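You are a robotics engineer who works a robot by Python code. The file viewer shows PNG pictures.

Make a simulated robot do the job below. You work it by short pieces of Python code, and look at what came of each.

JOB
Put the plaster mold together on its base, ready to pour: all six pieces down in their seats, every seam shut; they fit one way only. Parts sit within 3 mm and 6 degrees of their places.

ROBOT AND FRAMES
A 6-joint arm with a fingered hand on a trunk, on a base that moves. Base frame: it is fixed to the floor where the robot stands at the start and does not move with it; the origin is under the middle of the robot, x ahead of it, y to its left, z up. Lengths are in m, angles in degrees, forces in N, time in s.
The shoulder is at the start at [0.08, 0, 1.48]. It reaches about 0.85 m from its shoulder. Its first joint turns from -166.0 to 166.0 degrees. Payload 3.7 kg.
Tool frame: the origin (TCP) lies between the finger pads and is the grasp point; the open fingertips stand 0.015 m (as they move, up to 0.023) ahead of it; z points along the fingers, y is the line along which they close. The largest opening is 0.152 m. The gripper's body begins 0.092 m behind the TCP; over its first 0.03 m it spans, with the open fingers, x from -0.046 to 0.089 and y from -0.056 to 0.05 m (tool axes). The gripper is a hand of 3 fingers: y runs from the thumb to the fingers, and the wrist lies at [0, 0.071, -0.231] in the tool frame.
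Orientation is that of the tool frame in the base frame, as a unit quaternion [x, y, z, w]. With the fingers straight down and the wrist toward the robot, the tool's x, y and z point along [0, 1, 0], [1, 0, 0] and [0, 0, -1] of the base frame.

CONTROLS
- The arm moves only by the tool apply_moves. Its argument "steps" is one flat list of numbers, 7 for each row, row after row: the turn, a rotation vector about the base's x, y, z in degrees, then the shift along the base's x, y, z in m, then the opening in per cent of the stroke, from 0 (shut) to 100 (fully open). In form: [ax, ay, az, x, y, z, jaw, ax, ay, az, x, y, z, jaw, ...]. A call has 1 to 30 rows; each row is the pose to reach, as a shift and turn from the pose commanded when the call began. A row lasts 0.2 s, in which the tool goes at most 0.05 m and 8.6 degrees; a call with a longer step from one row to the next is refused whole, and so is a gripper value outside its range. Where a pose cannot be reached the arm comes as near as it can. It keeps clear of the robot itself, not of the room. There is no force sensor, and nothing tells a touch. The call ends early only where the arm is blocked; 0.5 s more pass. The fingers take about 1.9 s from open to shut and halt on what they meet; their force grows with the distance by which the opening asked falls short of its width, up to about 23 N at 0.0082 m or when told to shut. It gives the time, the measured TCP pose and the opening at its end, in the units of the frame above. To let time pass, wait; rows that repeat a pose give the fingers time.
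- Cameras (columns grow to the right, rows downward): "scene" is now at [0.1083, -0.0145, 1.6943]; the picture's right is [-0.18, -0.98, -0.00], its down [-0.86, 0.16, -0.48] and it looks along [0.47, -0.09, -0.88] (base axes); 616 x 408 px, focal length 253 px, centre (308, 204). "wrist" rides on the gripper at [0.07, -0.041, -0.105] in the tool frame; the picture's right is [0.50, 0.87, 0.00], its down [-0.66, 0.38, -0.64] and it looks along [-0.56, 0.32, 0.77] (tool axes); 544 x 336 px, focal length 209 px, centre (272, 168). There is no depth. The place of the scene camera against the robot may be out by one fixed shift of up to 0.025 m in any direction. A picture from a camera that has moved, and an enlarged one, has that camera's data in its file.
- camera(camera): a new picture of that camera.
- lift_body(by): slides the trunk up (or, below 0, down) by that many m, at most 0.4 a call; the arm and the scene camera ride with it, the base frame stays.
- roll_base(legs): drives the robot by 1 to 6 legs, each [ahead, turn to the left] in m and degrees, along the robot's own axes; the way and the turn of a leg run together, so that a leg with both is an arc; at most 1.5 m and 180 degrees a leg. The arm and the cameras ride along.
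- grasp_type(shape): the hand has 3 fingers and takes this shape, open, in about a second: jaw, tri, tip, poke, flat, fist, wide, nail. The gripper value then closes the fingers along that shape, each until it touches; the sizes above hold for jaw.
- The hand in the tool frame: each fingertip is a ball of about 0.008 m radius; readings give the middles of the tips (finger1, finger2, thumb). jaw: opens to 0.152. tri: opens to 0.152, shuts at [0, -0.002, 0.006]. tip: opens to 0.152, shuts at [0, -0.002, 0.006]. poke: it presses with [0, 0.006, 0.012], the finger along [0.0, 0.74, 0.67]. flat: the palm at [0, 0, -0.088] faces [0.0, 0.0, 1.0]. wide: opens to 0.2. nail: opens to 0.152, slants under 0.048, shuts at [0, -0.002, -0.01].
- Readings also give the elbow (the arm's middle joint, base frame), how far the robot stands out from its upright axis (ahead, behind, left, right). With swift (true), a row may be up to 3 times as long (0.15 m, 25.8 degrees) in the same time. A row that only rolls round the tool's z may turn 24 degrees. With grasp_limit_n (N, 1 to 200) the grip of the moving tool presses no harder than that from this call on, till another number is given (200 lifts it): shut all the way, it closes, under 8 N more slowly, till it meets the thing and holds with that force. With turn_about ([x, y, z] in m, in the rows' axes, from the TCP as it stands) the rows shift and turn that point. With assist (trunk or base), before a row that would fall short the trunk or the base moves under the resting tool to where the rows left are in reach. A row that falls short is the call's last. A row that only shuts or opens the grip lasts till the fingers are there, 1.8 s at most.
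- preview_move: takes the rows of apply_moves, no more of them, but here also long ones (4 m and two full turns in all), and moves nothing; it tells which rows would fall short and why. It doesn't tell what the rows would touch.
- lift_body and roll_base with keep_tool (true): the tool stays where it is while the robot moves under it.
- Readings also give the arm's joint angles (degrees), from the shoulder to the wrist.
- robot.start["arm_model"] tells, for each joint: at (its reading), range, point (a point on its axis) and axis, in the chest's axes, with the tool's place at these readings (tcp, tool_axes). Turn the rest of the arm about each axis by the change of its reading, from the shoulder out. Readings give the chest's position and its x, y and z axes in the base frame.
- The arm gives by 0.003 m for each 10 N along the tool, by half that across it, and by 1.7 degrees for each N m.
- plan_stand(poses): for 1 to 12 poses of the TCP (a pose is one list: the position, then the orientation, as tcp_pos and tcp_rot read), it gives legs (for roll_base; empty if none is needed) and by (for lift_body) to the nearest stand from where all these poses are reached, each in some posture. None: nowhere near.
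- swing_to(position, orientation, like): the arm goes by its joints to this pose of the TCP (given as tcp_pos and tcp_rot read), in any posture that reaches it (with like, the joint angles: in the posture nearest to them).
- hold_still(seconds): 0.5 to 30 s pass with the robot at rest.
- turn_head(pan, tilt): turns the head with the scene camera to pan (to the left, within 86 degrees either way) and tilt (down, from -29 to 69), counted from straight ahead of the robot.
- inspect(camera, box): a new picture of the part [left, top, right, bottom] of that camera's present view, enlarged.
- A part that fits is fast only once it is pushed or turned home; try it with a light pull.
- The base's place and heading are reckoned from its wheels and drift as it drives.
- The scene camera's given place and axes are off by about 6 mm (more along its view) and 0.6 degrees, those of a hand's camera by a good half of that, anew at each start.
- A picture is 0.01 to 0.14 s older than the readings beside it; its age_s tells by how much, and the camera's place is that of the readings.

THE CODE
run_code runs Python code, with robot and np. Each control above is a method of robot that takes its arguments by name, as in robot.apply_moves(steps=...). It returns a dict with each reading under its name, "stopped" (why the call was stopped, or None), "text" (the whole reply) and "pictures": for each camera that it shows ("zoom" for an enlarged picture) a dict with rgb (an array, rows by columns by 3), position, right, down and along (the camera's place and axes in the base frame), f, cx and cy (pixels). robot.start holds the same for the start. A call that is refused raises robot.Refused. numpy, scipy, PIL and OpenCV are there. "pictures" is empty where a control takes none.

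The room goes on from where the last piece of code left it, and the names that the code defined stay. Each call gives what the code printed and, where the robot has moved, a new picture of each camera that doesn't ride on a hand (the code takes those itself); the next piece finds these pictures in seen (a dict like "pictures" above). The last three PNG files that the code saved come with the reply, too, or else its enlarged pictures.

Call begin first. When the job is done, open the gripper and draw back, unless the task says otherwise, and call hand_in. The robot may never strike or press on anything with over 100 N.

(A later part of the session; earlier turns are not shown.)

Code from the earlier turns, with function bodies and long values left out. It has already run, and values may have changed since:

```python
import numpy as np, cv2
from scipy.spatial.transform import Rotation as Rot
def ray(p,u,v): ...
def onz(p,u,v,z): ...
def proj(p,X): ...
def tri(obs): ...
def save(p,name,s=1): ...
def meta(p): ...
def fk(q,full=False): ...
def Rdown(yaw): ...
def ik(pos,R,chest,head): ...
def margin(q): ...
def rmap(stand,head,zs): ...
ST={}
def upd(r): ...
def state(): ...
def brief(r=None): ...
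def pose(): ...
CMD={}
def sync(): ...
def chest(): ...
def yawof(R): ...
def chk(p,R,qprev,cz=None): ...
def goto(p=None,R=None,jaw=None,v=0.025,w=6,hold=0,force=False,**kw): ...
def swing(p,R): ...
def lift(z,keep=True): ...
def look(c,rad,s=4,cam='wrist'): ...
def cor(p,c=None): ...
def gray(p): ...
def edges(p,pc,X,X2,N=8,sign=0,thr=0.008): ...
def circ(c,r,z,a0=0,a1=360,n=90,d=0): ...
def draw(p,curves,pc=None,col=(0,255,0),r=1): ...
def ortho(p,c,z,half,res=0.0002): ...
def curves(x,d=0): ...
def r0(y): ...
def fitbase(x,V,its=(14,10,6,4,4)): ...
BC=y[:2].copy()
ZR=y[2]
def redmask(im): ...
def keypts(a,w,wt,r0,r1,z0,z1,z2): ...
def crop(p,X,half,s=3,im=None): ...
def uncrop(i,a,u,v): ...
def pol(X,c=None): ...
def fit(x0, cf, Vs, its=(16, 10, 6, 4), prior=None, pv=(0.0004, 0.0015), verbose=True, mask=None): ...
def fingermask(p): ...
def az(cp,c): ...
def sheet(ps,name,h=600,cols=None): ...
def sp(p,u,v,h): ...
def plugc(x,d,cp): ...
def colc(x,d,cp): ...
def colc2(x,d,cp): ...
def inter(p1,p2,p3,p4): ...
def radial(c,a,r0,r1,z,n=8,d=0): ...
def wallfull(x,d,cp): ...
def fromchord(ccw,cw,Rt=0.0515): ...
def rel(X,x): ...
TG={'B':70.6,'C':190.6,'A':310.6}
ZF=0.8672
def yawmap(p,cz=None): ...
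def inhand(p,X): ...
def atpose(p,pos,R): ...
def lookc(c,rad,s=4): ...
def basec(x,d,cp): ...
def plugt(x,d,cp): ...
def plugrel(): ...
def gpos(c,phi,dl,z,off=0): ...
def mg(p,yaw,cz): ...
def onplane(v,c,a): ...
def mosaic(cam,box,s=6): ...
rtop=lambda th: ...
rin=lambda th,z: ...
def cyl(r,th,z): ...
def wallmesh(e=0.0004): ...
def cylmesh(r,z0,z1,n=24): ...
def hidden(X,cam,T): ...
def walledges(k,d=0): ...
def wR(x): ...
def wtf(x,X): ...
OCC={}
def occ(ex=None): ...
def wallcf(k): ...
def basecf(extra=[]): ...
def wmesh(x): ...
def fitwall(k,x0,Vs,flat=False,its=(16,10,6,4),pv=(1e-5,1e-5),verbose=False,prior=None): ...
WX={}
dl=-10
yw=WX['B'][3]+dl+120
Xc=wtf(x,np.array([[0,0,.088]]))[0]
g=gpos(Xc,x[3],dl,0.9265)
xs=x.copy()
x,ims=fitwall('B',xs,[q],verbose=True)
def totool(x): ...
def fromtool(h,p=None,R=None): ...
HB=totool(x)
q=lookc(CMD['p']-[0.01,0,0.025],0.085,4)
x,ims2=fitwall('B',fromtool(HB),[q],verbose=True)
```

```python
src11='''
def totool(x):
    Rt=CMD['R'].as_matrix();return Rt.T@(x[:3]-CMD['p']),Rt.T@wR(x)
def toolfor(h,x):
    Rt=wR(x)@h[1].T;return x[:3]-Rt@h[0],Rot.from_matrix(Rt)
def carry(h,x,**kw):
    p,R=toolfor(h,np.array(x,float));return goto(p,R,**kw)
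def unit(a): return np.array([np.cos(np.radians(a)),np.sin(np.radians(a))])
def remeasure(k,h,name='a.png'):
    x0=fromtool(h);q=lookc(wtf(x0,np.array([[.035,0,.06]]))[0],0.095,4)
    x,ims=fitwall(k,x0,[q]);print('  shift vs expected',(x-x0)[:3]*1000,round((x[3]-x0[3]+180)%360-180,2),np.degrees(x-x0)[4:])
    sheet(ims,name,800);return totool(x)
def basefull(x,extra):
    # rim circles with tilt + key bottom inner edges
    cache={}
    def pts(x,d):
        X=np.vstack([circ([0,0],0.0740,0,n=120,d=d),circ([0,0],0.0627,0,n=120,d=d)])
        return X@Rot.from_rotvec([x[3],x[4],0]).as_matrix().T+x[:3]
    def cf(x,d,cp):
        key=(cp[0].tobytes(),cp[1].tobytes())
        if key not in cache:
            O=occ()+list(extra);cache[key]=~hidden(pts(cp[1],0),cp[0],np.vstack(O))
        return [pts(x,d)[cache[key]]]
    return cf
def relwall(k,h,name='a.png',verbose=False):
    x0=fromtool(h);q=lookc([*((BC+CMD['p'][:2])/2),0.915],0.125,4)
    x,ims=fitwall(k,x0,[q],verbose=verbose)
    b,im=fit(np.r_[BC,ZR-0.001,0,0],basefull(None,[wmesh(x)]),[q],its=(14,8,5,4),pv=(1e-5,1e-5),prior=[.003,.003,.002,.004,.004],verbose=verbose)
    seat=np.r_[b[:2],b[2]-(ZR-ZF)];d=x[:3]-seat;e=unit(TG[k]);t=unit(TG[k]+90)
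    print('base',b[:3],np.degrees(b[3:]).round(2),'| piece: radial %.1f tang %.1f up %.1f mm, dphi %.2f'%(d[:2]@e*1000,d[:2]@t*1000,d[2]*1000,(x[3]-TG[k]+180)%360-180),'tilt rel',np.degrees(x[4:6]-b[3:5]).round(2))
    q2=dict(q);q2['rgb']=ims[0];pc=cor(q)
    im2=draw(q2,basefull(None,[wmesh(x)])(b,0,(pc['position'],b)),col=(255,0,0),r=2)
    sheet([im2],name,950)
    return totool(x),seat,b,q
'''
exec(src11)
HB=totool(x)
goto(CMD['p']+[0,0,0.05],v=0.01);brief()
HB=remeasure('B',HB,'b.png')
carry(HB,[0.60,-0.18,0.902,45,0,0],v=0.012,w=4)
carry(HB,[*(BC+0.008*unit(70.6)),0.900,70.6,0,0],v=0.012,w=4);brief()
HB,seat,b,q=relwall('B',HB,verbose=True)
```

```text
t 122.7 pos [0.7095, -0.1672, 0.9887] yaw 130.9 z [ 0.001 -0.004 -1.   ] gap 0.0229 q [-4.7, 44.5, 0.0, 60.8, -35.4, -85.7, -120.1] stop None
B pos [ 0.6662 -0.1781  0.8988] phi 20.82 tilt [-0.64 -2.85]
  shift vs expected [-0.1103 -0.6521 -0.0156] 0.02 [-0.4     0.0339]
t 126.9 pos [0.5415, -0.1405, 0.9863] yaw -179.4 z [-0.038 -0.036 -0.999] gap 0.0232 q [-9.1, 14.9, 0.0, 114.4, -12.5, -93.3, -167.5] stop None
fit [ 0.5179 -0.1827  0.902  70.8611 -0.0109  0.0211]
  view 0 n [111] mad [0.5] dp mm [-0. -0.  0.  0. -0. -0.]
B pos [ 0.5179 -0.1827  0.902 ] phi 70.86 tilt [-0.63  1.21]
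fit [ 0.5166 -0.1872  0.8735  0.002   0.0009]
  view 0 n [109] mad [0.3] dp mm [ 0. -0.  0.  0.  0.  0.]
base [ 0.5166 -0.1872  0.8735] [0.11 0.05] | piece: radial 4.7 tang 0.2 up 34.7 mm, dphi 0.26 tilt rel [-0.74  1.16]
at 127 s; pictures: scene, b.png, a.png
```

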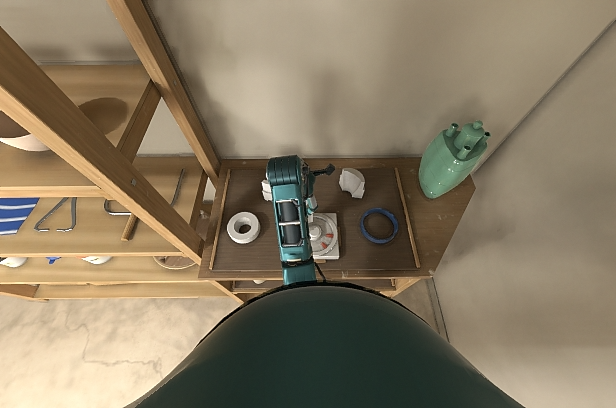

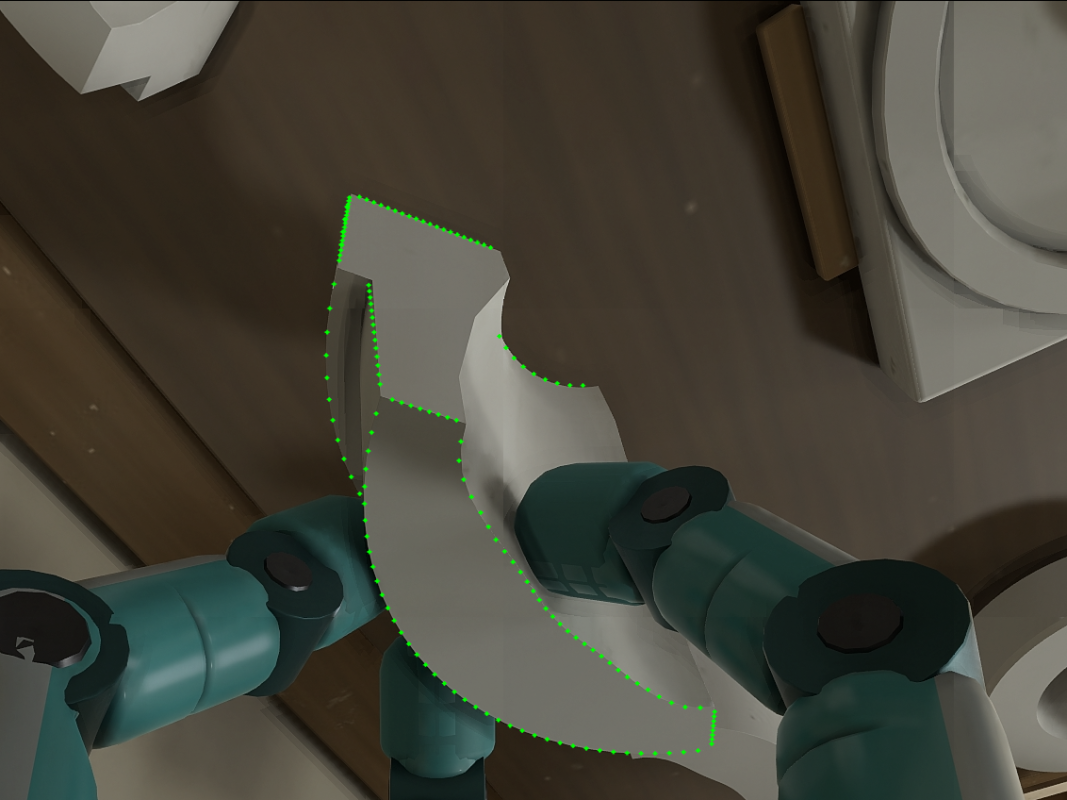

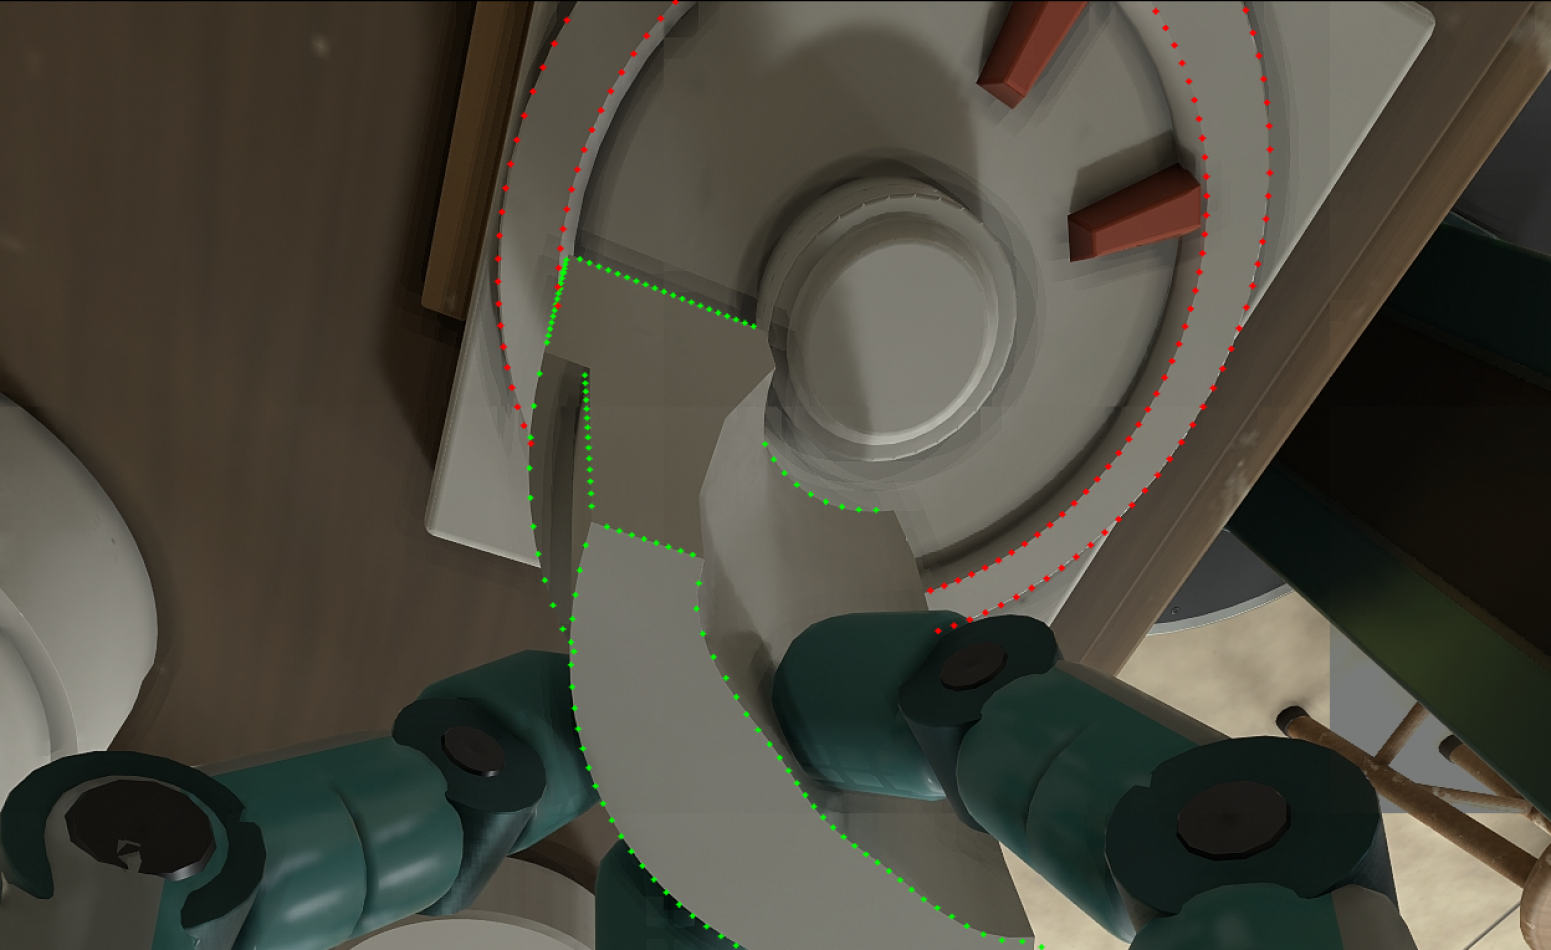

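```python
src12='''
def lookbox(box=(130,0,420,270),s=4):
    p=mosaic('wrist',list(box),s);p['cam']='wrist';q=atpose(p,CMD['p'],CMD['R']);q['read']=p;return q
def relwall(k,h,name='a.png',verbose=False):
    x0=fromtool(h);q=lookbox()
    x,ims=fitwall(k,x0,[q],verbose=verbose)
    b,im=fit(np.r_[BC,ZR-0.001,0,0],basefull(None,[wmesh(x)]),[q],its=(14,8,5,4),pv=(1e-5,1e-5),prior=[.003,.003,.002,.004,.004],verbose=verbose)
    seat=np.r_[b[:2],b[2]-(ZR-ZF)];d=x[:3]-seat;e=unit(TG[k]);t=unit(TG[k]+90)
    print('base',b[:3],np.degrees(b[3:]).round(2),'| piece: radial %.1f tang %.1f up %.1f mm, dphi %.2f'%(d[:2]@e*1000,d[:2]@t*1000,d[2]*1000,(x[3]-TG[k]+180)%360-180),'tilt rel',np.degrees(x[4:6]-b[3:5]).round(2))
    q2=dict(q);q2['rgb']=ims[0];pc=cor(q)
    im2=draw(q2,basefull(None,[wmesh(x)])(b,0,(pc['position'],b)),col=(255,0,0),r=2)
    sheet([im2],name,1000)
    return totool(x),seat,b,q
def step(k,h,seat,rad,up,tang=0,dphi=0,v=0.003):
    carry(h,[*(seat[:2]+rad*unit(TG[k])+tang*unit(TG[k]+90)),seat[2]+up,TG[k]+dphi,0,0],v=v,w=1);brief()
'''
exec(src12)
step('B',HB,seat,0.004,0.028)
HB,seat,b,q=relwall('B',HB)
step('B',HB,seat,0.003,0.012)
HB,seat,b,q=relwall('B',HB)
```

```text
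t 128.0 pos [0.541, -0.1416, 0.9805] yaw -179.2 z [-0.014 -0.023 -1.   ] gap 0.0227 q [-8.6, 13.1, 0.0, 115.3, -11.9, -90.8, -167.1] stop None
B pos [ 0.5174 -0.1832  0.8942] phi 70.22 tilt [-0.27  0.17]
base [ 0.5152 -0.1877  0.874 ] [0.08 0.09] | piece: radial 5.0 tang -0.5 up 26.4 mm, dphi -0.38 tilt rel [-0.35  0.08]
t 129.5 pos [0.5404, -0.1455, 0.9671] yaw -179.2 z [-0.014 -0.023 -1.   ] gap 0.0226 q [-8.3, 11.6, 0.0, 114.0, -11.8, -88.1, -166.8] stop None
B pos [ 0.5161 -0.1847  0.8798] phi 70.56 tilt [0.15 0.05]
base [ 0.5156 -0.1871  0.873 ] [0.1  0.09] | piece: radial 2.5 tang 0.4 up 13.0 mm, dphi -0.04 tilt rel [ 0.05 -0.04]
at 129 s; pictures: scene, a.png
```

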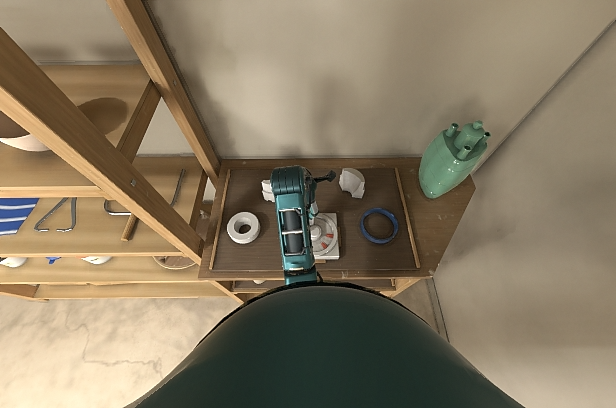

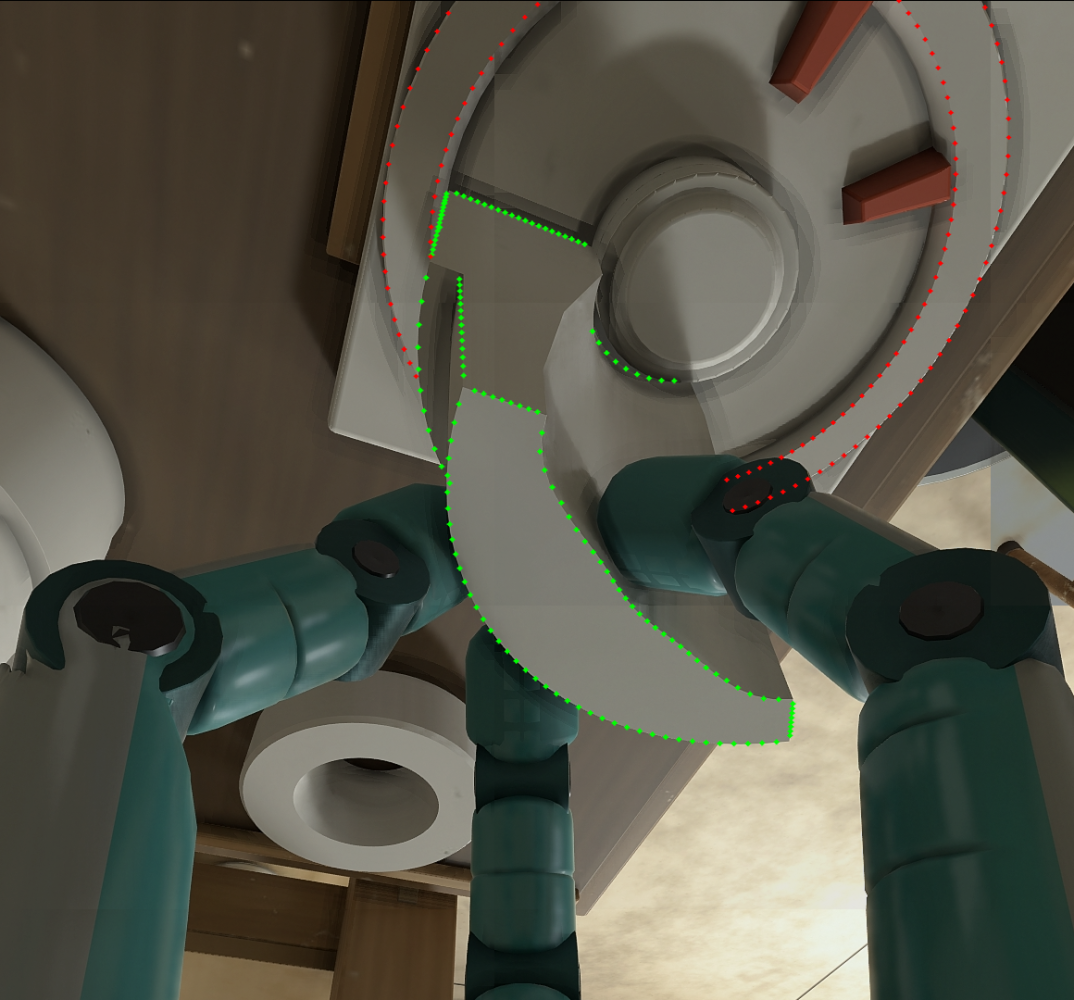

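```python
pc=cor(q);k_=q['rgb'].shape[0]/1000
for uv in ((843,188),(845,224),(770,81),(799,102)):
    print(pol(onz(pc,uv[0]*k_,uv[1]*k_,seat[2]),seat[:2]))
step('B',HB,seat,0.0007,0.0095,v=0.0015)
HB,seat,b,q=relwall('B',HB)
step('B',HB,seat,0.0004,0.004,v=0.0015)
HB,seat,b,q=relwall('B',HB)
```

```text
r 0.0397 a 234.7 z 0.8668
r 0.0398 a 222.7 z 0.8668
r 0.0397 a 279.7 z 0.8668
r 0.0397 a 267.7 z 0.8668
t 130.6 pos [0.5383, -0.144, 0.9631] yaw -179.2 z [-0.014 -0.023 -1.   ] gap 0.023 q [-8.2, 11.2, 0.0, 113.8, -11.7, -87.4, -166.8] stop None
B pos [ 0.5166 -0.1864  0.8762] phi 70.51 tilt [ 0.04 -0.57]
base [ 0.5159 -0.188   0.8728] [0.09 0.09] | piece: radial 1.7 tang -0.1 up 9.6 mm, dphi -0.09 tilt rel [-0.04 -0.66]
t 131.9 pos [0.5389, -0.1461, 0.9573] yaw -178.7 z [-0.024 -0.024 -0.999] gap 0.0228 q [-7.9, 11.0, 0.0, 112.6, -11.1, -86.5, -167.2] stop None
B pos [ 0.5153 -0.1877  0.8707] phi 70.71 tilt [-0.05  0.58]
base [ 0.5157 -0.1878  0.8735] [0.11 0.09] | piece: radial 0.0 tang 0.4 up 3.3 mm, dphi 0.11 tilt rel [-0.16  0.5 ]
at 132 s; pictures: scene, a.png
```

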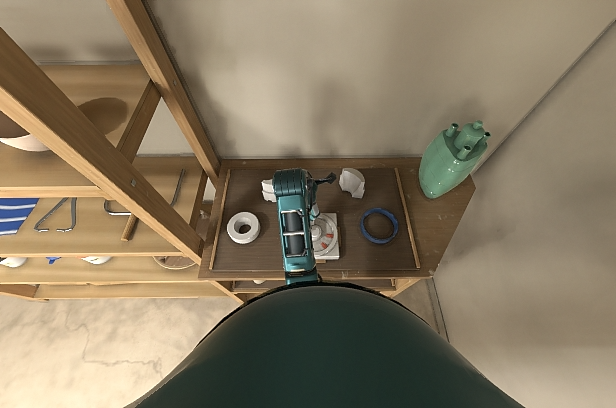

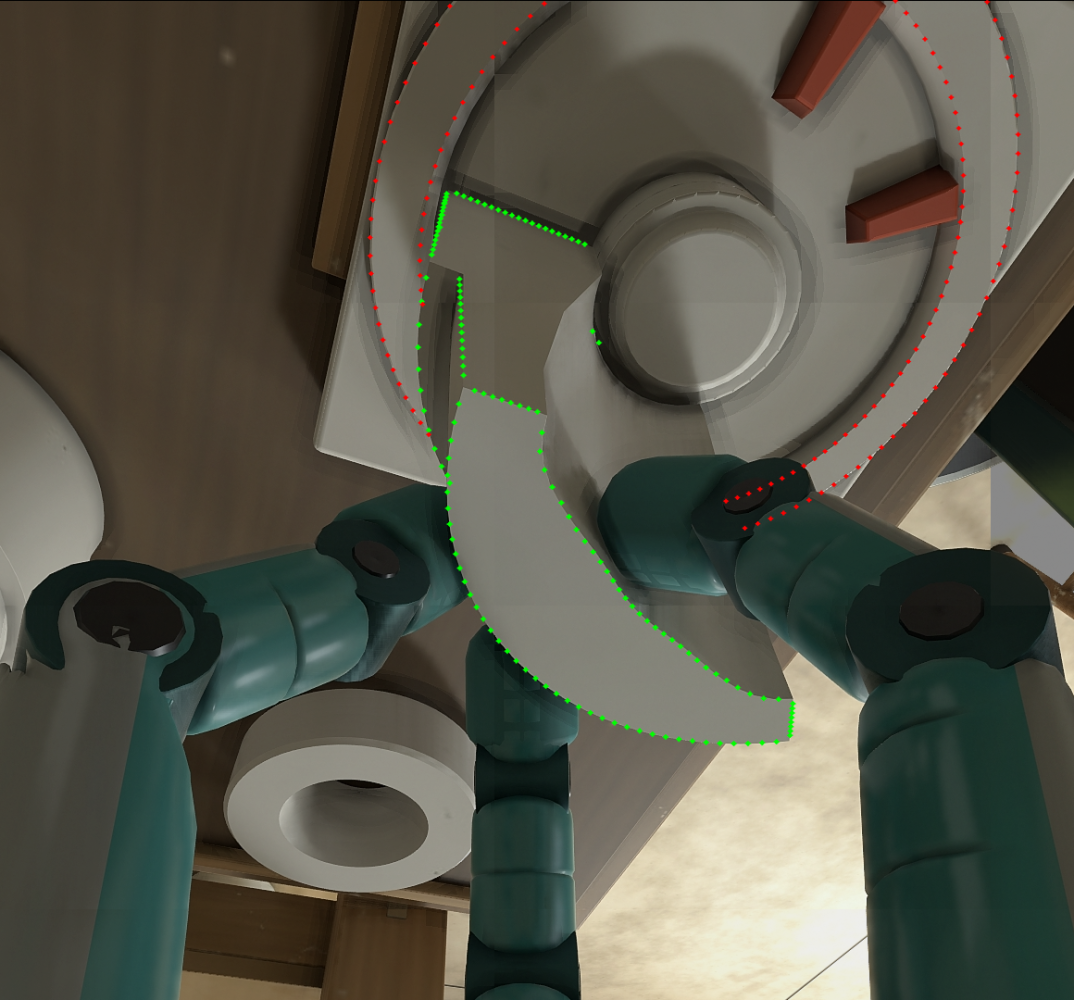

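```python
goto(CMD['p']+[0,0,-0.002],v=0.001);brief()
HB,seat,b,q=relwall('B',HB)
goto(CMD['p']+[0,0,-0.002],v=0.001);brief()
HB,seat,b,q=relwall('B',HB)
print(ST['fingertips'])
```

```text
t 132.8 pos [0.5387, -0.1461, 0.9566] yaw -178.7 z [-0.025 -0.023 -0.999] gap 0.0228 q [-7.9, 10.9, 0.0, 112.5, -11.1, -86.2, -167.2] stop None
B pos [ 0.5153 -0.1875  0.8686] phi 70.68 tilt [0.07 0.6 ]
base [ 0.5157 -0.1879  0.8725] [0.1  0.09] | piece: radial 0.2 tang 0.6 up 2.4 mm, dphi 0.08 tilt rel [-0.02  0.5 ]
t 133.7 pos [0.54, -0.1469, 0.9535] yaw -178.7 z [-0.025 -0.023 -0.999] gap 0.0228 q [-7.9, 10.9, 0.0, 112.1, -11.1, -85.8, -167.1] stop None
B pos [ 0.5154 -0.1875  0.8666] phi 70.68 tilt [0.08 0.49]
base [ 0.5152 -0.188   0.8726] [0.11 0.1 ] | piece: radial 0.6 tang -0.0 up 0.2 mm, dphi 0.08 tilt rel [-0.03  0.39]
[[0.021, 0.0113, 0.0062], [-0.013, 0.0076, 0.0054], [0.0004, -0.0166, 0.0055]]
at 134 s; pictures: scene, a.png
```

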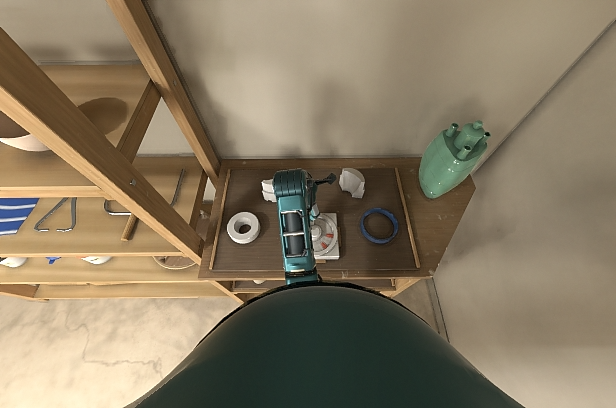

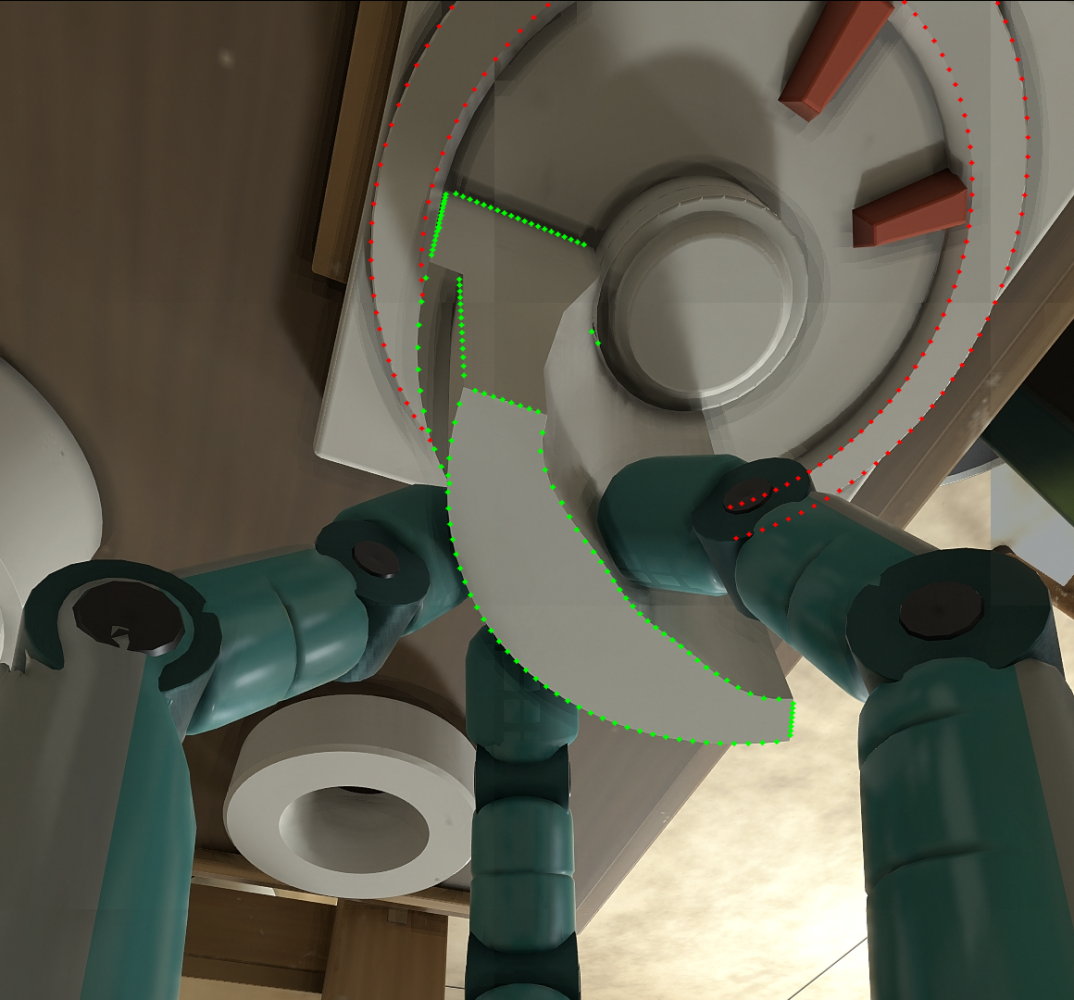

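```python
src13='''
def release(inward,seq=((0.001,17),(0.0025,20),(0.0037,23),(0.004,27),(0.004,32),(0.004,32))):
    e=np.r_[unit(inward),0];rows=[]
    for d,j in seq: rows+=[0,0,0,*(e*d),j]
    r=upd(robot.apply_moves(steps=[float(v) for v in rows]));CMD['p']=CMD['p']+e*seq[-1][0];CMD['j']=seq[-1][1]
    brief();print(ST['fingertips'])
'''
exec(src13)
goto(CMD['p']+[0,0,-0.0008],v=0.001)
xw=fromtool(HB);xw[2]+=0.0008
release(70.6-10+180)
H_,seat,b,q=relwall('B',totool(xw),'b.png')
xw=fromtool(H_)
goto(CMD['p']+[0,0,0.05],v=0.008)
H_,seat,b,q=relwall('B',totool(xw))
```

```text
t 135.9 pos [0.537, -0.1491, 0.952] yaw -178.7 z [-0.024 -0.024 -0.999] gap 0.0496 q [-7.4, 10.3, 0.0, 112.5, -10.9, -85.6, -167.5] stop None
[[0.029, 0.0163, 0.0062], [-0.0281, 0.0158, 0.005], [0.0001, -0.0331, 0.0059]]
B pos [ 0.5172 -0.1886  0.8662] phi 69.80 tilt [ 1.05 -1.46]
base [ 0.5157 -0.1879  0.8729] [0.07 0.06] | piece: radial -0.2 tang -1.7 up -0.4 mm, dphi -0.80 tilt rel [ 0.98 -1.51]
B pos [ 0.517  -0.1877  0.867 ] phi 70.09 tilt [ 0.99 -1.4 ]
base [ 0.5153 -0.1866  0.873 ] [0.09 0.1 ] | piece: radial -0.5 tang -1.9 up 0.1 mm, dphi -0.51 tilt rel [ 0.9 -1.5]
at 138 s; pictures: scene, b.png, a.png
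```

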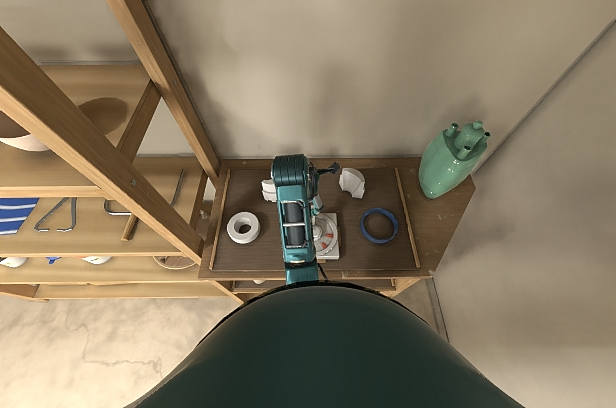

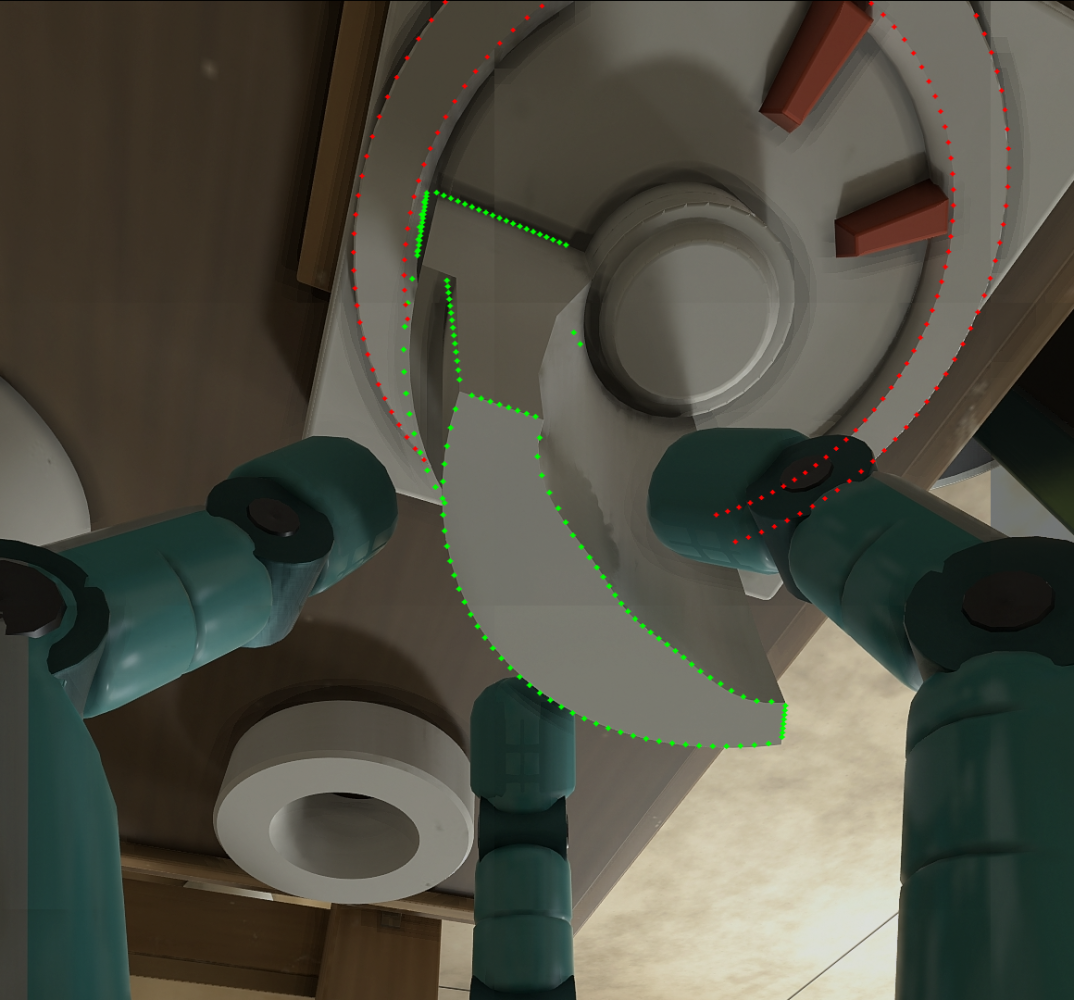

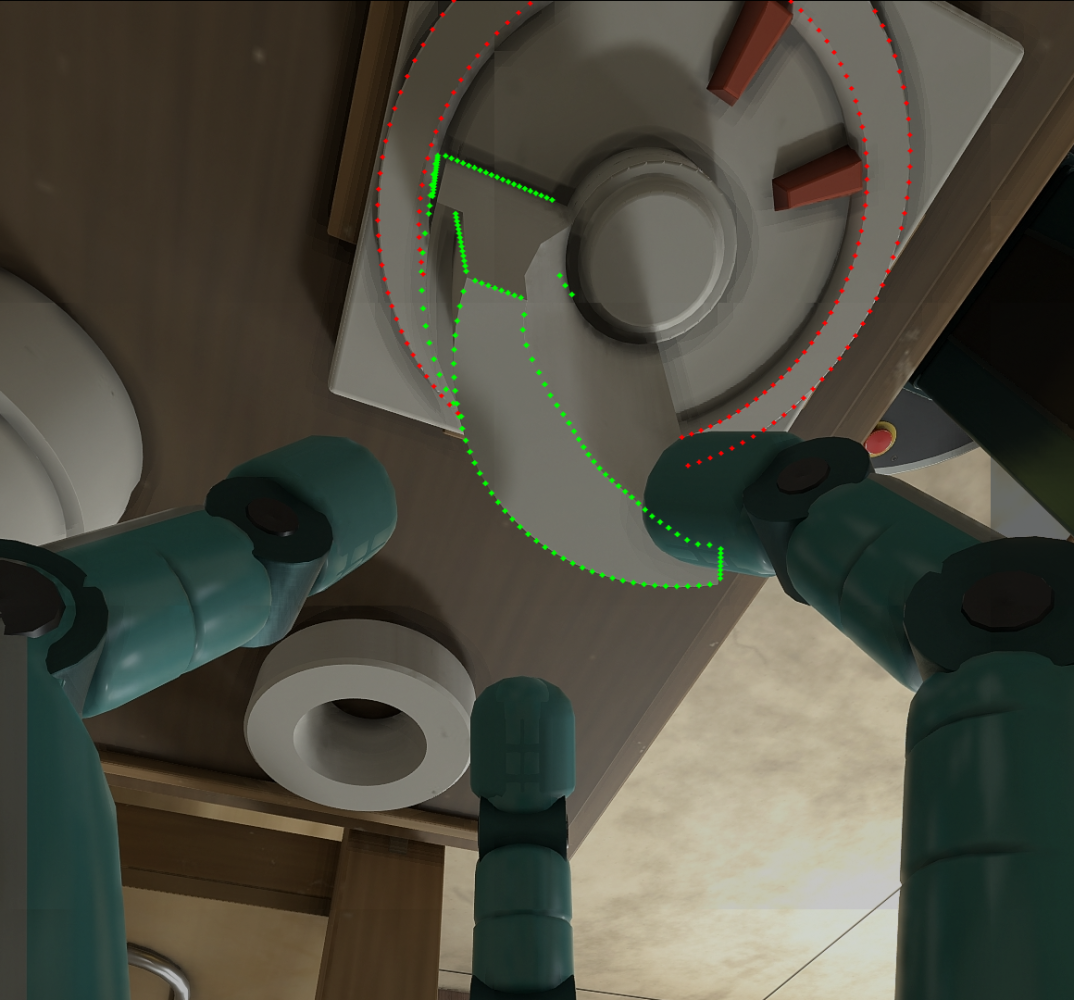

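```python
x,ims=fitwall('B',[*seat,70.6,0,0],[q],its=(6,4,3),verbose=True,prior=[.002,.002,.002,2,.01,.01])
print((x[:3]-seat)*1000)
goto([0.54,-0.2,1.01],150);brief()
q=lookbox()
b,im=fit(np.r_[BC,ZR-0.001,0,0],basefull(None,[wmesh(np.r_[BC,ZF,70.6,0,0])]),[q],its=(14,8,5,4),pv=(1e-5,1e-5),prior=[.003,.003,.002,.004,.004])
seat=np.r_[b[:2],b[2]-(ZR-ZF)]
x,ims2=fitwall('B',[*seat,70.6,0,0],[q],its=(6,4,3),verbose=True,prior=[.002,.002,.002,2,.01,.01])
print((x[:3]-seat)*1000)
sheet(ims+ims2,'a.png',880)
```

```text
fit [ 0.5166 -0.1875  0.8659 70.0916 -0.0022 -0.0114]
  view 0 n [74] mad [0.5] dp mm [ 0.  0.  0. -0.  0.  0.]
B pos [ 0.5166 -0.1875  0.8659] phi 70.09 tilt [-0.12 -0.65]
[ 1.3066 -0.8125 -0.9334]
t 139.4 pos [0.5408, -0.2011, 1.0102] yaw 149.5 z [ 0.001 -0.002 -1.   ] gap 0.0496 q [-3.9, 15.6, 0.0, 118.8, -27.3, -101.9, -149.5] stop None
fit [ 0.5155 -0.1885  0.8729  0.0003  0.0005]
  view 0 n [147] mad [0.3] dp mm [-0. -0.  0.  0. -0. -0.]
fit [ 0.5146 -0.1892  0.8655 70.4684  0.0082 -0.005 ]
  view 0 n [151] mad [0.3] dp mm [-0.  0. -0.  0. -0.  0.]
B pos [ 0.5146 -0.1892  0.8655] phi 70.47 tilt [ 0.47 -0.29]
[-0.806  -0.6538 -1.2667]
at 139 s; pictures: scene, a.png
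```

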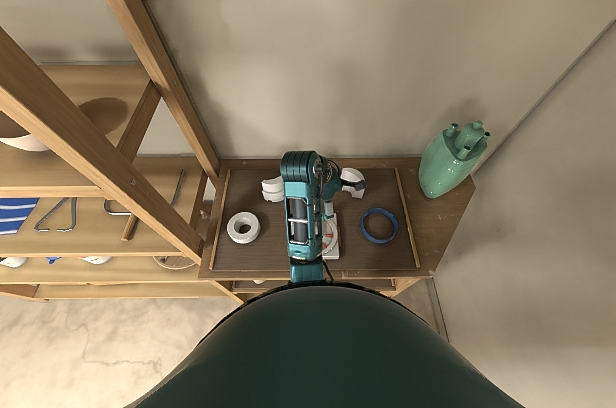

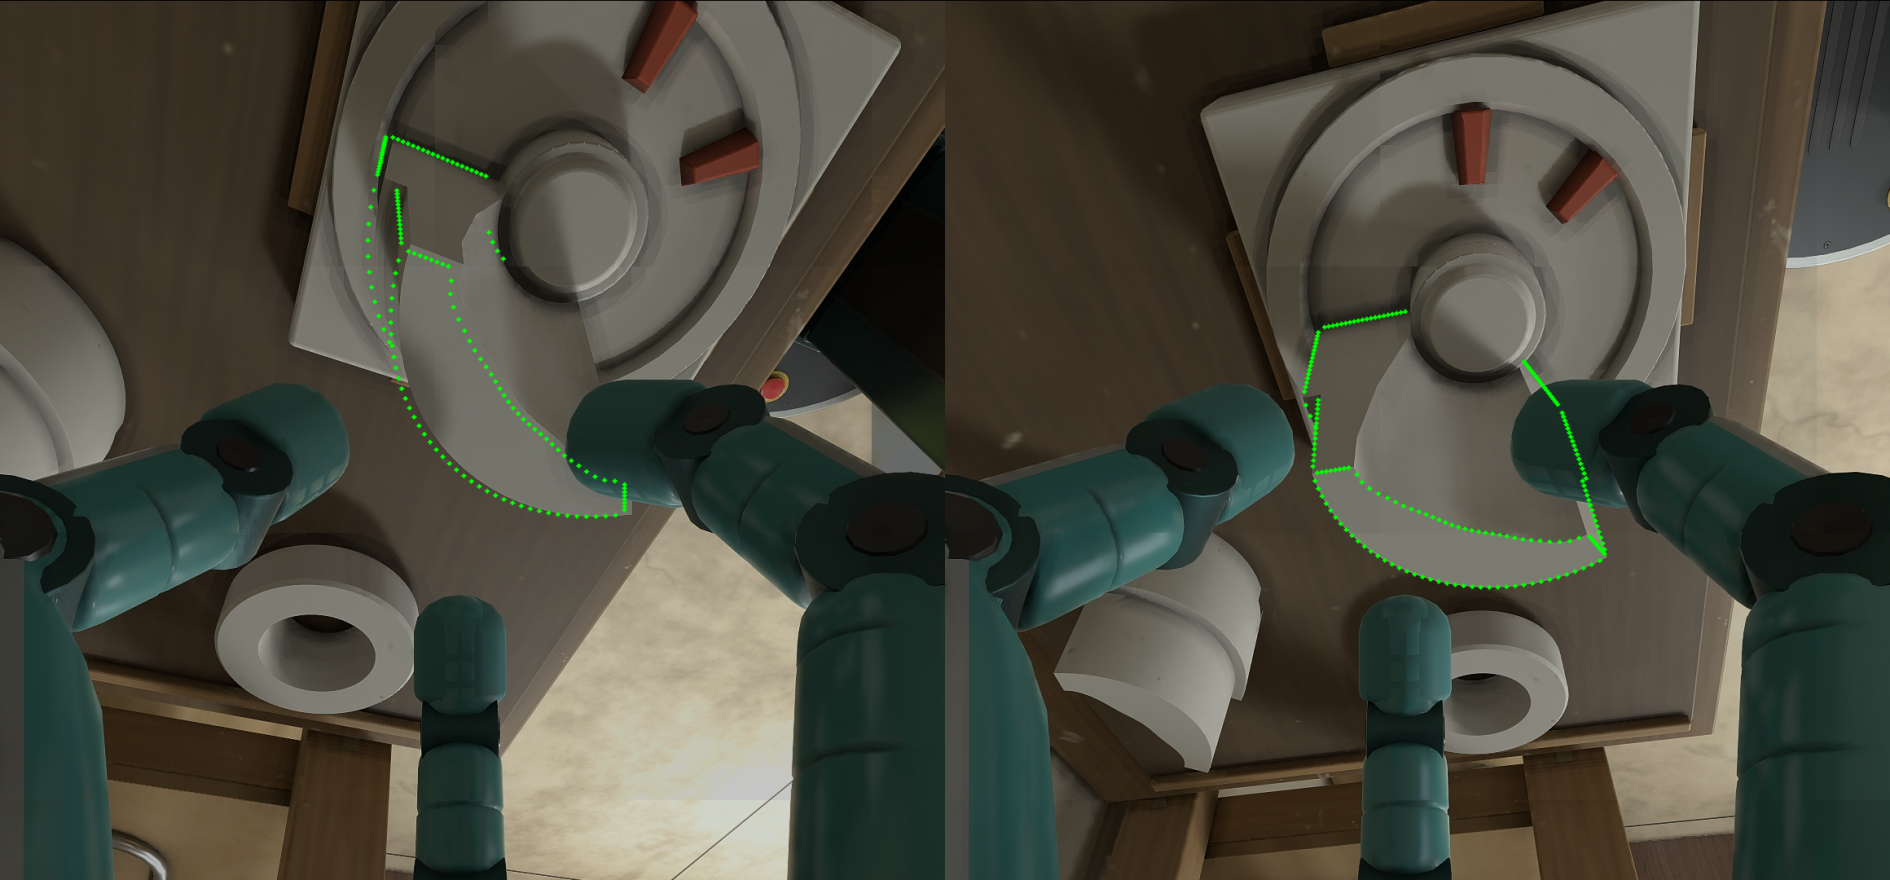

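```python
src14='''
def jointfit(Vs,keys,init=None,its=(12,8,5,4),name='a.png',h=700,cols=None,flat=False):
    x0=np.r_[BC-[.001,0],ZR-0.0005];pr=[.002,.002,.002]
    for k in keys:
        x0=np.r_[x0,(init or {}).get(k,[0,0,-.0005,0,0,0])];pr+=[.003,.003,.002,3]+([1e-4]*2 if flat else [.03,.03])
    E={k:{0:walledges(k,0),0.5:walledges(k,0.5)} for k in keys};cache={}
    def px(x,i,k):
        y=x[3+6*i:9+6*i];return np.r_[x[0]+y[0],x[1]+y[1],x[2]-(ZR-ZF)+y[2],TG[k]+y[3],y[4],y[5]]
    def allc(x,d): return [np.vstack([circ(x,0.0740,x[2],n=120,d=d),circ(x,0.0627,x[2],n=120,d=d)])]+[wtf(px(x,i,k),E[k][d]) for i,k in enumerate(keys)]
    def cf(x,d,cp):
        key=(cp[0].tobytes(),cp[1].tobytes())
        if key not in cache:
            T=np.vstack([wmesh(px(cp[1],i,k)) for i,k in enumerate(keys)]+[v for kk,v in OCC.items() if kk not in keys])
            C=allc(cp[1],0);vis=[~hidden(X,cp[0],T) for X in C]
            for j,k in enumerate(keys): vis[j+1]&=E[k][0][:,2]>0.008
            cache[key]=vis
        return [X[v] for X,v in zip(allc(x,d),cache[key])]
    x,ims=fit(x0,cf,Vs,its=its,prior=pr,pv=(.001,.004),verbose=False)
    print('base',x[:3])
    for i,k in enumerate(keys):
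        y=x[3+6*i:9+6*i];p=px(x,i,k);top=wtf(p,np.array([[0,0,.1]]))[0][:2]-x[:2];e=unit(TG[k]);t=unit(TG[k]+90)
        print(k,'bottom rad %.1f tang %.1f up %.1f | top rad %.1f tang %.1f | dphi %.2f'%(y[:2]@e*1e3,y[:2]@t*1e3,y[2]*1e3,top@e*1e3,top@t*1e3,y[3]),'tilt',np.degrees(y[4:]).round(2))
    sheet(ims,name,h,cols)
    return x
'''
exec(src14)
goto(jaw=100)
VS=[]
for p,yy in (([0.54,-0.2,1.01],150),([0.55,-0.16,1.01],178),([0.49,-0.19,1.01],135)):
    try:
        goto(p,yy);VS.append(lookc([*BC,0.91],0.11,4))
    except Exception as e: print(e)
xj=jointfit(VS,['B'])
```

```text
base [ 0.5157 -0.1887  0.8732]
B bottom rad -1.4 tang 0.5 up -1.0 | top rad -1.9 tang 0.6 | dphi -0.40 tilt [ 0.24 -0.18]
at 145 s; pictures: scene, a.png
```

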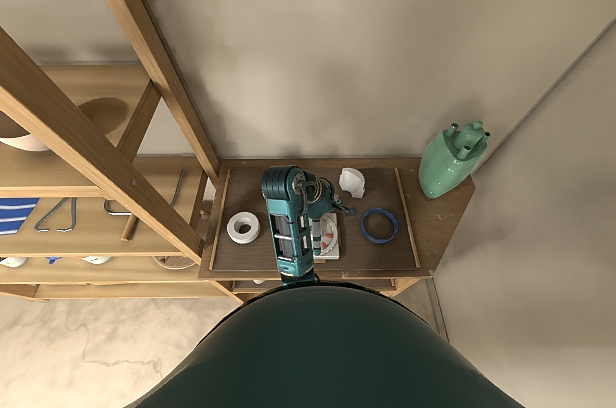

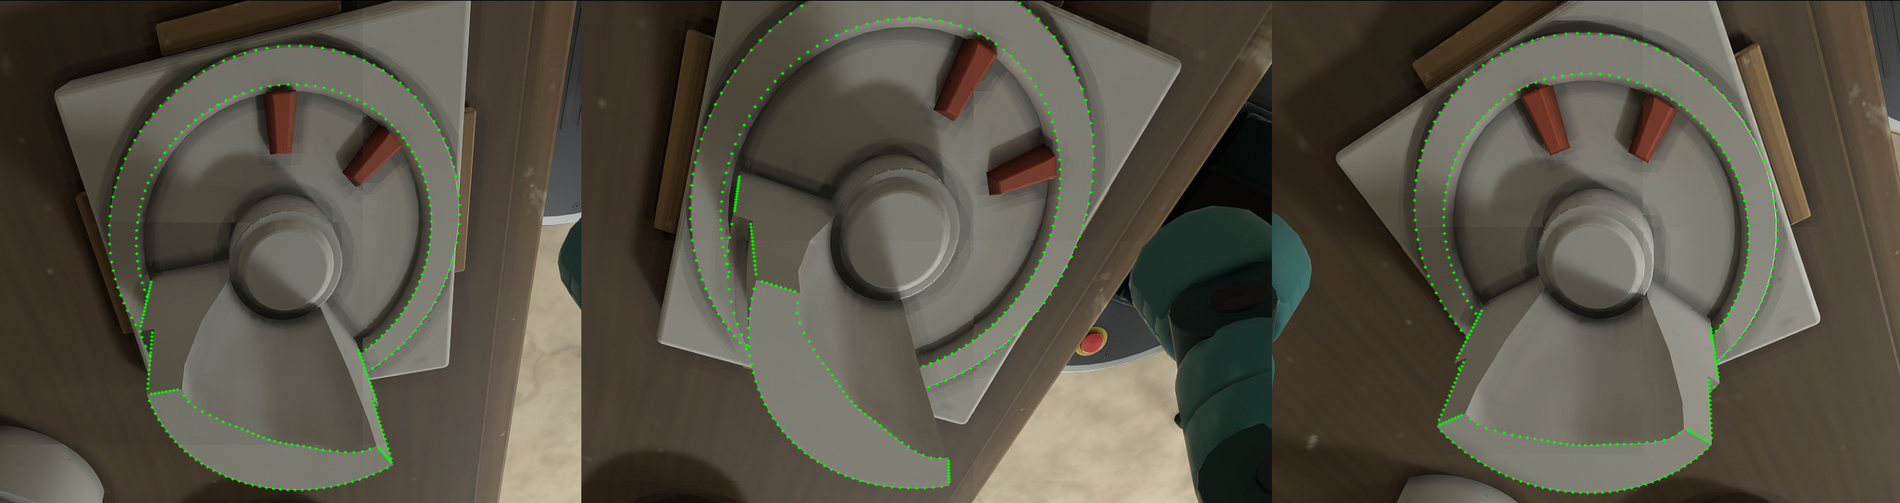

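```python
ZF=0.8665
OCC['B']=wmesh(np.r_[BC,ZF,70.6,0,0])
RG_=0.043
for d1 in (-10,-5,0):
    g=gpos(WX['A'],212.45,d1,0.9265)
    print(d1,g,[(cz,mg(g,92.45+d1,cz),mg(g+[0,0,.045],92.45+d1,cz)) for cz in (1.38,1.37,1.36,1.35,1.34,1.32)])
spot=np.array([0.675,-0.15])
for ph in (300,303,306):
    print(ph,[mg(gpos(spot,ph,d,0.9265),ph+d-120,1.37) for d in (-10,-5,12,15)],gpos(spot,ph,0,0))
```

```text
-10 [ 0.6448 -0.0306  0.9265] [(1.38, None, np.float64(3.4)), (1.37, None, np.float64(0.8)), (1.36, None, np.float64(-1.4)), (1.35, np.float64(10.1), np.float64(-3.3)), (1.34, np.float64(5.0), np.float64(-5.0)), (1.32, np.float64(-0.3), np.float64(-8.1))]
-5 [ 0.6464 -0.034   0.9265] [(1.38, None, np.float64(3.4)), (1.37, None, np.float64(1.3)), (1.36, np.float64(10.6), np.float64(-0.5)), (1.35, np.float64(7.1), np.float64(-2.2)), (1.34, np.float64(4.5), np.float64(-3.8)), (1.32, np.float64(0.4), np.float64(-6.6))]
0 [ 0.6483 -0.0372  0.9265] [(1.38, None, np.float64(4.4)), (1.37, np.float64(12.9), np.float64(2.6)), (1.36, np.float64(9.9), np.float64(0.9)), (1.35, np.float64(7.4), np.float64(-0.7)), (1.34, np.float64(5.3), np.float64(-2.1)), (1.32, np.float64(1.7), np.float64(-4.8))]
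300 [np.float64(9.8), np.float64(4.3), np.float64(-1.4), np.float64(2.0)] [ 0.6965 -0.1872  0.    ]
303 [np.float64(6.5), np.float64(1.0), np.float64(2.0), np.float64(5.4)] [ 0.6984 -0.1861  0.    ]
306 [np.float64(3.2), np.float64(-2.3), np.float64(5.4), np.float64(8.8)] [ 0.7003 -0.1848  0.    ]
at 145 s; pictures: none, as the robot has not moved
```

```python
src15='''
def hoverwall(k,dl,yo,name='a.png'):
    x=WX[k];g=gpos(x,x[3],dl,0.9265);yw=x[3]+dl+yo
    goto([g[0],g[1],0.966],yw,v=0.012,jaw=34);brief()
    q=lookbox((150,0,400,260))
    x,ims=fitwall(k,np.r_[x[:4],0,0],[q],prior=[.01,.01,.002,8,.008,.008])
    WX[k]=x;sheet(ims,name,800)
def grabwall(k,dl,yo,name='a.png'):
    x=WX[k];Xc=wtf(x,np.array([[0,0,.088]]))[0];g=gpos(Xc,x[3],dl,0.9265);yw=x[3]+dl+yo
    goto([g[0],g[1],0.958],yw,v=0.008);goto(g,v=0.006)
    q=lookbox((150,0,400,260));x,i0=fitwall(k,x,[q],prior=[.01,.01,.002,8,.008,.008],its=(10,6,4))
    goto(jaw=26);goto(jaw=0,grasp_limit_n=18,hold=2);brief();print(ST['fingertips'])
    q=lookbox((150,0,400,260));x,i1=fitwall(k,x,[q]);h=totool(x)
    goto(CMD['p']+[0,0,0.010],v=0.003);brief();print(ST['fingertips'])
    q=lookbox((150,0,400,260));x,i2=fitwall(k,fromtool(h),[q],its=(24,16,10,6,4));h=totool(x)
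    sheet(i0+i1+i2,name,650)
    return h
'''
exec(src15)
goto([0.56,-0.15,1.01],150,jaw=34);goto([0.63,-0.07,1.0],130)
lift(1.37);brief();print(ST['chest position'])
hoverwall('A',7,-120)
```

```text
t 148.9 pos [0.6308, -0.0697, 0.9996] yaw 130.1 z [-0.001 -0.004 -1.   ] gap 0.0527 q [-18.2, 39.7, 0.0, 80.2, -40.9, -105.4, -118.7] stop None
[0.0729, -0.2571, 1.3703]
t 150.6 pos [0.6508, -0.0425, 0.9656] yaw 98.8 z [-0.     0.002 -1.   ] gap 0.0527 q [-19.4, 53.0, 0.0, 45.5, -39.7, -109.5, -79.8] stop None
A pos [ 0.6861 -0.0131  0.8387] phi -146.49 tilt [ 0.14 -0.17]
at 151 s; pictures: scene, a.png
```

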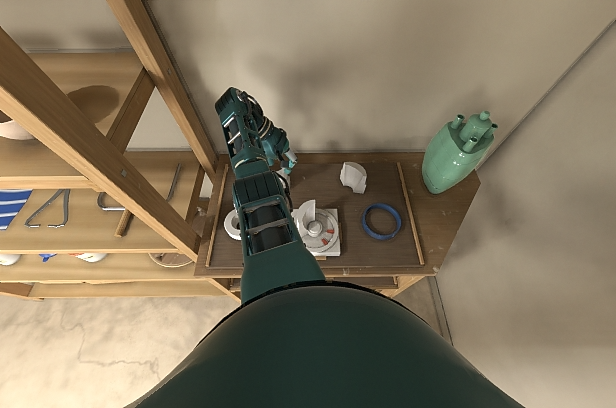

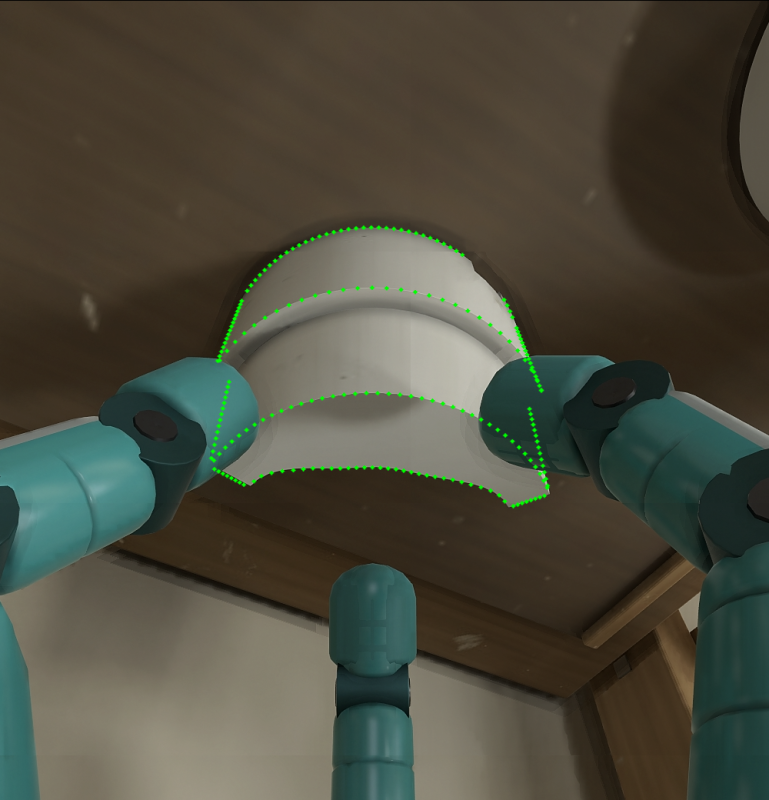

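```python
HA_=grabwall('A',7,-120)
```

```text
A pos [ 0.6863 -0.014   0.8374] phi -147.05 tilt [-0.11 -0.13]
t 155.7 pos [0.6523, -0.0412, 0.9247] yaw 100.1 z [-0.     0.002 -1.   ] gap 0.0274 q [-19.4, 54.2, 0.0, 34.2, -38.1, -100.9, -74.1] stop None
[[0.0169, 0.0096, 0.0054], [-0.018, 0.0114, 0.005], [-0.0003, -0.0189, 0.0049]]
A pos [ 0.6873 -0.0128  0.8377] phi -146.20 tilt [-0.49  0.36]
t 157.1 pos [0.6526, -0.0424, 0.9356] yaw 100.1 z [-0.002  0.002 -1.   ] gap 0.0264 q [-19.4, 53.6, 0.0, 37.9, -38.5, -103.3, -76.1] stop None
[[0.0161, 0.0086, 0.0049], [-0.0193, 0.0104, 0.0056], [-0.0002, -0.0189, 0.0056]]
A pos [ 0.6875 -0.0151  0.8467] phi -146.97 tilt [-2.19  0.77]
at 157 s; pictures: scene, a.png
```

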